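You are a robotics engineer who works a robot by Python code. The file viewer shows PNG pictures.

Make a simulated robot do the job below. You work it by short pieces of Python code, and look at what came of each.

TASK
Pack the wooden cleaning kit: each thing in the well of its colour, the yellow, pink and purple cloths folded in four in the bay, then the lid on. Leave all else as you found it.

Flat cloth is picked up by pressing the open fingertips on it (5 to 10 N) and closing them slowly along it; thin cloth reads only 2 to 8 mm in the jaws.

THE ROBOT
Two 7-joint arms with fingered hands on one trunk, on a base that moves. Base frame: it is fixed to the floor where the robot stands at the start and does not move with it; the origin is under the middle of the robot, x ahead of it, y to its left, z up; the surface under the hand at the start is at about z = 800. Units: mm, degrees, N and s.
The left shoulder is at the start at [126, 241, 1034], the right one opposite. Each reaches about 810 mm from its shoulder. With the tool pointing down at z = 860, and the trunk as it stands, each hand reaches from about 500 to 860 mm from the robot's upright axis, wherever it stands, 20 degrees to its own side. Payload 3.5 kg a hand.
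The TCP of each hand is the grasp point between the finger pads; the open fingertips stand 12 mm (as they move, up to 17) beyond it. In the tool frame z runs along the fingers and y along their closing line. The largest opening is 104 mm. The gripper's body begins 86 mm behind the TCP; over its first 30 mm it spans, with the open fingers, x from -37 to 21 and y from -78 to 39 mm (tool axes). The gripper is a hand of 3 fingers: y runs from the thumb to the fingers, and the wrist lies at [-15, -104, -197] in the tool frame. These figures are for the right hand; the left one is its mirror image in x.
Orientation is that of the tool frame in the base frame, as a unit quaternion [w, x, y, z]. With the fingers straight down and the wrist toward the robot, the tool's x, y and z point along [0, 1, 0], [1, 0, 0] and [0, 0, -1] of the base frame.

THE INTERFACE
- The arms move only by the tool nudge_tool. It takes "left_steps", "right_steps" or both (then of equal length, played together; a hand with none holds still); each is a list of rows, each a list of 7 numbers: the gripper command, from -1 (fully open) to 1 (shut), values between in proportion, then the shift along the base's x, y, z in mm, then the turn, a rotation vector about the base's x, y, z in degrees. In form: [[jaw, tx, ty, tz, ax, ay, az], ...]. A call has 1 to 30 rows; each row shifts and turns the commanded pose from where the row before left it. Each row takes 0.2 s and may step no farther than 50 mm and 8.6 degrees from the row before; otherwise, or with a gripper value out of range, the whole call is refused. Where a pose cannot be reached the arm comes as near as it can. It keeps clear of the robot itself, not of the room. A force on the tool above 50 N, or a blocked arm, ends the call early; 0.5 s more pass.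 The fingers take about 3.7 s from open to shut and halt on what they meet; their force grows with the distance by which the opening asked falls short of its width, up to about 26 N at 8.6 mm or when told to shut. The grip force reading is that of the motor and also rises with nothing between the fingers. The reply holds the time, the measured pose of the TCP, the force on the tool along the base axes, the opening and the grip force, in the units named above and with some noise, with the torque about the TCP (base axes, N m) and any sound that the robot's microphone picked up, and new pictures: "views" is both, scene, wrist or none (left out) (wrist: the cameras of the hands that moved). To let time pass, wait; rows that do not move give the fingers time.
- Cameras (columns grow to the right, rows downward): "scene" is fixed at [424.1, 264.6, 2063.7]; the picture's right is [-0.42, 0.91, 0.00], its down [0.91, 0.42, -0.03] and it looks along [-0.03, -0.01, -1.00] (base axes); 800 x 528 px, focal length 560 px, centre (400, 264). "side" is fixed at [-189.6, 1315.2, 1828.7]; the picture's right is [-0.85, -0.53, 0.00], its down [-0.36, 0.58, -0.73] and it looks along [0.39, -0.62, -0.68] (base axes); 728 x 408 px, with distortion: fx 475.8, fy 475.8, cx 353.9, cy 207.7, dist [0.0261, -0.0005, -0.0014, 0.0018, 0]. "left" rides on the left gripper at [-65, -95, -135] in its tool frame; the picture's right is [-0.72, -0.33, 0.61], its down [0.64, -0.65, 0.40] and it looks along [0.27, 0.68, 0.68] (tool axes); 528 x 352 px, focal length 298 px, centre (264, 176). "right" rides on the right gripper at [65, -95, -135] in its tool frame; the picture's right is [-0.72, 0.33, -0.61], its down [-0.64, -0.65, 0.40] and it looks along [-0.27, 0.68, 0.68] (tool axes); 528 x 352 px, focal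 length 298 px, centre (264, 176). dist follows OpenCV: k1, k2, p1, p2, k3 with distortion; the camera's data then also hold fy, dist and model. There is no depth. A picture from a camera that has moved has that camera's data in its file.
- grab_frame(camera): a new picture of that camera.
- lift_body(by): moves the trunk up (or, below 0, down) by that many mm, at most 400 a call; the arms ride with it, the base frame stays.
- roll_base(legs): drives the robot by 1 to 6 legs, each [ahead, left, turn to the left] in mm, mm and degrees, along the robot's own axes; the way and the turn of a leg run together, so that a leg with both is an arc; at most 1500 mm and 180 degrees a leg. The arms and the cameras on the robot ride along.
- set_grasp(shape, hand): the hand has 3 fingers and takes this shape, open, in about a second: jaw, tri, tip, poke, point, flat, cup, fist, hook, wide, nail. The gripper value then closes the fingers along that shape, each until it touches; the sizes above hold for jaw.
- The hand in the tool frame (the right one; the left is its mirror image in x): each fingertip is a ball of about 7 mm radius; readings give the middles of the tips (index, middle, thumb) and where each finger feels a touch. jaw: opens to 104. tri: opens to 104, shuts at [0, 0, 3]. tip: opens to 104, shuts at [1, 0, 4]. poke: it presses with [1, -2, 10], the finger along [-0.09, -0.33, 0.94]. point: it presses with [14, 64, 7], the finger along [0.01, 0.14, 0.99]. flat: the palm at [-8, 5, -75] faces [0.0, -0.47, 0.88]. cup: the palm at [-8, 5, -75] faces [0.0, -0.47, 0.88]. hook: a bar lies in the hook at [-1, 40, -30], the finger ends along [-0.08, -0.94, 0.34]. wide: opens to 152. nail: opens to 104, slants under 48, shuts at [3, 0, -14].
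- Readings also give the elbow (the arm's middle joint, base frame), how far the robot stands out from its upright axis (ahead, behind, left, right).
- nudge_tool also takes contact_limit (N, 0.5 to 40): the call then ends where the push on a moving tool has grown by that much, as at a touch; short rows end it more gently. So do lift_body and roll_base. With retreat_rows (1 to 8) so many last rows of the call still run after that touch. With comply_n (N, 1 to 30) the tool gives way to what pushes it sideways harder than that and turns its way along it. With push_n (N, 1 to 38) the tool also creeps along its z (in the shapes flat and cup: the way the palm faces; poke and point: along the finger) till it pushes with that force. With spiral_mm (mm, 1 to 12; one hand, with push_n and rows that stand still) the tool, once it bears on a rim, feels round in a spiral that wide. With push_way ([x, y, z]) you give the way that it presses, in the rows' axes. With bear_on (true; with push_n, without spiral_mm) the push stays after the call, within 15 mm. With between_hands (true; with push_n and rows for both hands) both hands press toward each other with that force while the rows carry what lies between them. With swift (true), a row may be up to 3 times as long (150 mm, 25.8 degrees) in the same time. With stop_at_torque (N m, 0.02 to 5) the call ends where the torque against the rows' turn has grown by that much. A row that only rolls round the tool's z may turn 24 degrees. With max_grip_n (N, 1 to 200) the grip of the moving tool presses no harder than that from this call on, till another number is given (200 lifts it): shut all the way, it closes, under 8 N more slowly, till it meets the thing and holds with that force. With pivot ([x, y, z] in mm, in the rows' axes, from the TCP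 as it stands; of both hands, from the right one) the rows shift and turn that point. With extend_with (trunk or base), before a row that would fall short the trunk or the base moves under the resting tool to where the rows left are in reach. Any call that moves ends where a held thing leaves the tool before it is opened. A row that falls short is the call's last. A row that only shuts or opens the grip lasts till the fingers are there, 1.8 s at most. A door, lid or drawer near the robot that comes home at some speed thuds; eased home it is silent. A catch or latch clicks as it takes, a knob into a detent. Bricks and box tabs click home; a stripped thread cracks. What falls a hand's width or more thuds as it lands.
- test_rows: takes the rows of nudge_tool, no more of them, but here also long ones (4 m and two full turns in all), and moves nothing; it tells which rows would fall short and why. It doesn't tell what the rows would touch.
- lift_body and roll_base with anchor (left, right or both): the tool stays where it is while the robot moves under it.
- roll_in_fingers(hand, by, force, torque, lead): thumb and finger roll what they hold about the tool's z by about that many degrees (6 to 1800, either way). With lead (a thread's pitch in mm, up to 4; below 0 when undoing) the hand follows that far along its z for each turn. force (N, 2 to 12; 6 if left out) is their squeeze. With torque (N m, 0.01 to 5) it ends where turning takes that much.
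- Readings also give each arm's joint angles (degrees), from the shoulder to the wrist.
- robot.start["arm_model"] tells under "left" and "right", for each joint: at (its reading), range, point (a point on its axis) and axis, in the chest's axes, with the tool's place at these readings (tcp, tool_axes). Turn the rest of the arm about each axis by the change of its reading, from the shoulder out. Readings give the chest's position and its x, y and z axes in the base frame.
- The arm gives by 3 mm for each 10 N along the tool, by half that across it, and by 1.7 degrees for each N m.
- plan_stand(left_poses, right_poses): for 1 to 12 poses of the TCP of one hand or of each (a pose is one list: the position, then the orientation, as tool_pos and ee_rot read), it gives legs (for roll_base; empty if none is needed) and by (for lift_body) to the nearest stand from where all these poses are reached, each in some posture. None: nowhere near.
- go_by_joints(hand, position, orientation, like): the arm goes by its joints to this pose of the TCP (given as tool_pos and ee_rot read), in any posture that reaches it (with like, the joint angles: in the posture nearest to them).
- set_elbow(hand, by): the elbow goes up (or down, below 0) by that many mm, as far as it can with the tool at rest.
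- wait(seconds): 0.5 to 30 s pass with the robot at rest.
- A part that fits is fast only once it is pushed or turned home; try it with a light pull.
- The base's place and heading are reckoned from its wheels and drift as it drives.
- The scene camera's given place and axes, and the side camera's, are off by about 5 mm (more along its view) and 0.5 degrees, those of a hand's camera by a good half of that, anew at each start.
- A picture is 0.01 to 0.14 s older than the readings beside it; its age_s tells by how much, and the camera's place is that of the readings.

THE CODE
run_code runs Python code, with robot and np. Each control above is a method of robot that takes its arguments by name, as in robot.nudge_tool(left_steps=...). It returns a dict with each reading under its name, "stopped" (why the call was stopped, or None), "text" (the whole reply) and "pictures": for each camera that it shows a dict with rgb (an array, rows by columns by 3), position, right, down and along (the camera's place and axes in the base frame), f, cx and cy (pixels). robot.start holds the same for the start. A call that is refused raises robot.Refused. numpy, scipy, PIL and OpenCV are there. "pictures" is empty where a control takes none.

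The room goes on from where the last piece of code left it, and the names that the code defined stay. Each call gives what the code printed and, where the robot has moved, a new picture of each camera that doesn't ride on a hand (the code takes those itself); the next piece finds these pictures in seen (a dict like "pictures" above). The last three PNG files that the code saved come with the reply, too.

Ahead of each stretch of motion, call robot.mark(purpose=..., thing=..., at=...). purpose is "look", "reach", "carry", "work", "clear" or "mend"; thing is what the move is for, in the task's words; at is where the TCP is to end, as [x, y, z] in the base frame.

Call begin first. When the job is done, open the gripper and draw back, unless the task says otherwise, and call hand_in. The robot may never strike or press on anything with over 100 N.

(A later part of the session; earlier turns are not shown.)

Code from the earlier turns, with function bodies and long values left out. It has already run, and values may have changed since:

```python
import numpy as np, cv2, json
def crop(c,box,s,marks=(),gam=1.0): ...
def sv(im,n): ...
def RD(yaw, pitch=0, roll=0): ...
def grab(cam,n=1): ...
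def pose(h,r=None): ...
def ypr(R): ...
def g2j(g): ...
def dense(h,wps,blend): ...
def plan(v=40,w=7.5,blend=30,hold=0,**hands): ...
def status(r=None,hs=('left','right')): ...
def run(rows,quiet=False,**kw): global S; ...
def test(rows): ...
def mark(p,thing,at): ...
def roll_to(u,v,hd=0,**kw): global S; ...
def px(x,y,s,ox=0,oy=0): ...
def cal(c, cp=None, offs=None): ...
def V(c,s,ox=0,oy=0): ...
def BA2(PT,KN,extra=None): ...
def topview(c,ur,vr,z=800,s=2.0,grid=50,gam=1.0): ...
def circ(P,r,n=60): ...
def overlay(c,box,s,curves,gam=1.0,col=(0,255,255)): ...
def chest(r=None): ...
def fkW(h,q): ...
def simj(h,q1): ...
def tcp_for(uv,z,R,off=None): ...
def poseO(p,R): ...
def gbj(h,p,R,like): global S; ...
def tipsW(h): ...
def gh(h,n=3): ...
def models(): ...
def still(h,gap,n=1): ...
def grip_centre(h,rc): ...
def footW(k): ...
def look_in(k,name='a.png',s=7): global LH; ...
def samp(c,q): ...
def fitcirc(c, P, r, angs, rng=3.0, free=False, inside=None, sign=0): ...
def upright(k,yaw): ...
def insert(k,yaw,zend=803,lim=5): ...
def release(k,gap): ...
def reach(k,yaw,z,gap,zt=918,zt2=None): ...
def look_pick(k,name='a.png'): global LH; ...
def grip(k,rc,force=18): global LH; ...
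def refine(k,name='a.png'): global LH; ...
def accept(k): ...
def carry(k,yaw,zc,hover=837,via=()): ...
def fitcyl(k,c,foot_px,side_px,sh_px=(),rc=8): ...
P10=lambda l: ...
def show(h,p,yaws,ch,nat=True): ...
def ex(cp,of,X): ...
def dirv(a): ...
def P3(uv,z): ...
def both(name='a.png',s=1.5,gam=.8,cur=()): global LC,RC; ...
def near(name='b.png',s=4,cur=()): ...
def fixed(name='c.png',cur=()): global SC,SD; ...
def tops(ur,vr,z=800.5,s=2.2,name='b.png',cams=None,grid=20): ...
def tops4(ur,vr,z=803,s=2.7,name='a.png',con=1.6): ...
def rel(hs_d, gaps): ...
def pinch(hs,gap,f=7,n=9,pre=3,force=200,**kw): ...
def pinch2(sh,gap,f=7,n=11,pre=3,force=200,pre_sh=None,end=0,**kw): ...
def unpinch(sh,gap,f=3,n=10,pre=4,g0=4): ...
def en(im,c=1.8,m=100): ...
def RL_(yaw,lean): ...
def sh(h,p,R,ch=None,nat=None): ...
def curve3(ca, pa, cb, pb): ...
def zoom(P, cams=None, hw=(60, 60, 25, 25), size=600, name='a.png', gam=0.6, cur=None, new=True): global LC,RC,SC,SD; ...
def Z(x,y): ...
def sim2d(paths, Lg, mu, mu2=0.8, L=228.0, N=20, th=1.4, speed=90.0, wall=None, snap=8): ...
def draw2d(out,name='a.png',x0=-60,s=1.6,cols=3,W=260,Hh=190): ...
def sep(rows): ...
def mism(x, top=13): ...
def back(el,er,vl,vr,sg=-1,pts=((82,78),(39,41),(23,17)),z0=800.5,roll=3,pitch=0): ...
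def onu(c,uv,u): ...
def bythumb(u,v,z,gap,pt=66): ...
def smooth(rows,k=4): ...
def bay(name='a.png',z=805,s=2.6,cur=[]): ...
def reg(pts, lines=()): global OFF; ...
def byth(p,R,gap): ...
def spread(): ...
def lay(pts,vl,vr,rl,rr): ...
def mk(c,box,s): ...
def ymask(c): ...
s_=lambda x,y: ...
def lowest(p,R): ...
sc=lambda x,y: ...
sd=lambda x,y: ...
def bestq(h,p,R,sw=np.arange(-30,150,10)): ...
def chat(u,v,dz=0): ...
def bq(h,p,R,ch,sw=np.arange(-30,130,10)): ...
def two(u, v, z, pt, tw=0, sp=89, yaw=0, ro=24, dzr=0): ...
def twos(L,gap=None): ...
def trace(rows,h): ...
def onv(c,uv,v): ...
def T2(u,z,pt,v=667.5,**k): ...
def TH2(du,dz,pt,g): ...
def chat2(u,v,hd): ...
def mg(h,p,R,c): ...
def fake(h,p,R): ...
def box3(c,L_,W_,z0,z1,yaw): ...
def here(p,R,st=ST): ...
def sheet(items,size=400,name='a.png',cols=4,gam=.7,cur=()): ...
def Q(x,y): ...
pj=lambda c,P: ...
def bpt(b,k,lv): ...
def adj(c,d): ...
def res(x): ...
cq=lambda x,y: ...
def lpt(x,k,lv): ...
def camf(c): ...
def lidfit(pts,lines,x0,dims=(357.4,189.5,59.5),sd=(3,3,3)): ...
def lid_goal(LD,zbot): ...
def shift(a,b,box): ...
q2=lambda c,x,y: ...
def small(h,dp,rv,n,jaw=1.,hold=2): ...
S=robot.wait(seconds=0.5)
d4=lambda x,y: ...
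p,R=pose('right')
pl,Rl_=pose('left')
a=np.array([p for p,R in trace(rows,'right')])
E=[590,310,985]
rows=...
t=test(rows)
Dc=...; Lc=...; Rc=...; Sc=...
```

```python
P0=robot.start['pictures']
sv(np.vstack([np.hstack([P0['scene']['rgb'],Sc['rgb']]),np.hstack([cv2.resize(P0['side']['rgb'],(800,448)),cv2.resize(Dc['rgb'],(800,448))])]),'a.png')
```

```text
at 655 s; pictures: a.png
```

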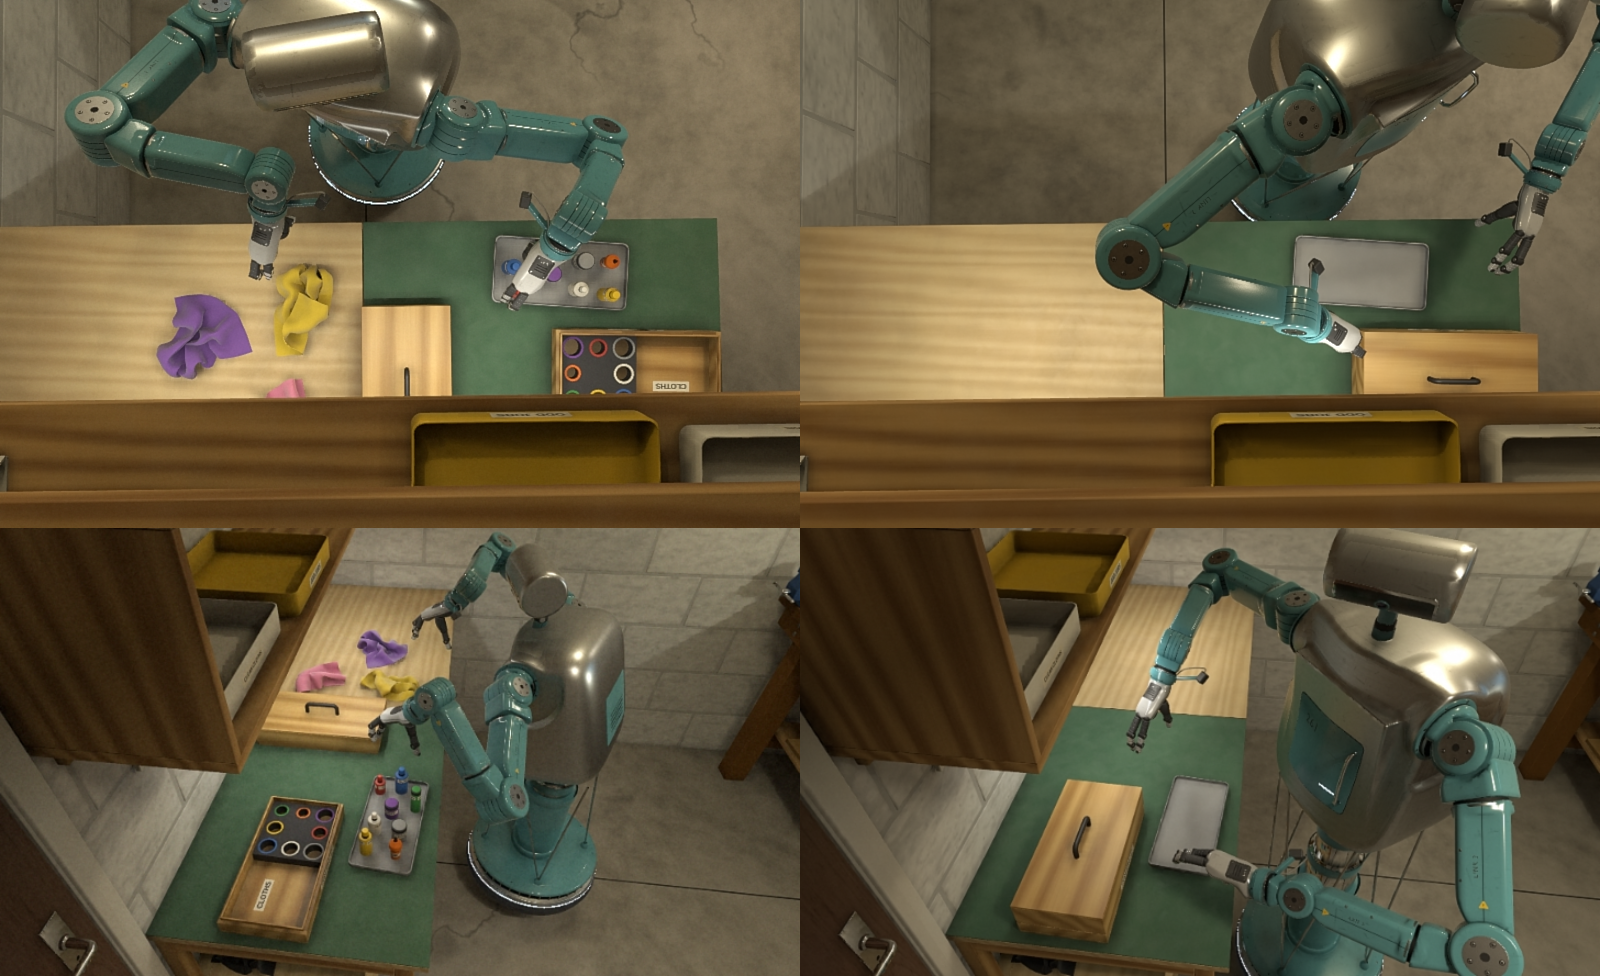

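Request:
hand_in()

```text
Handed in.
```

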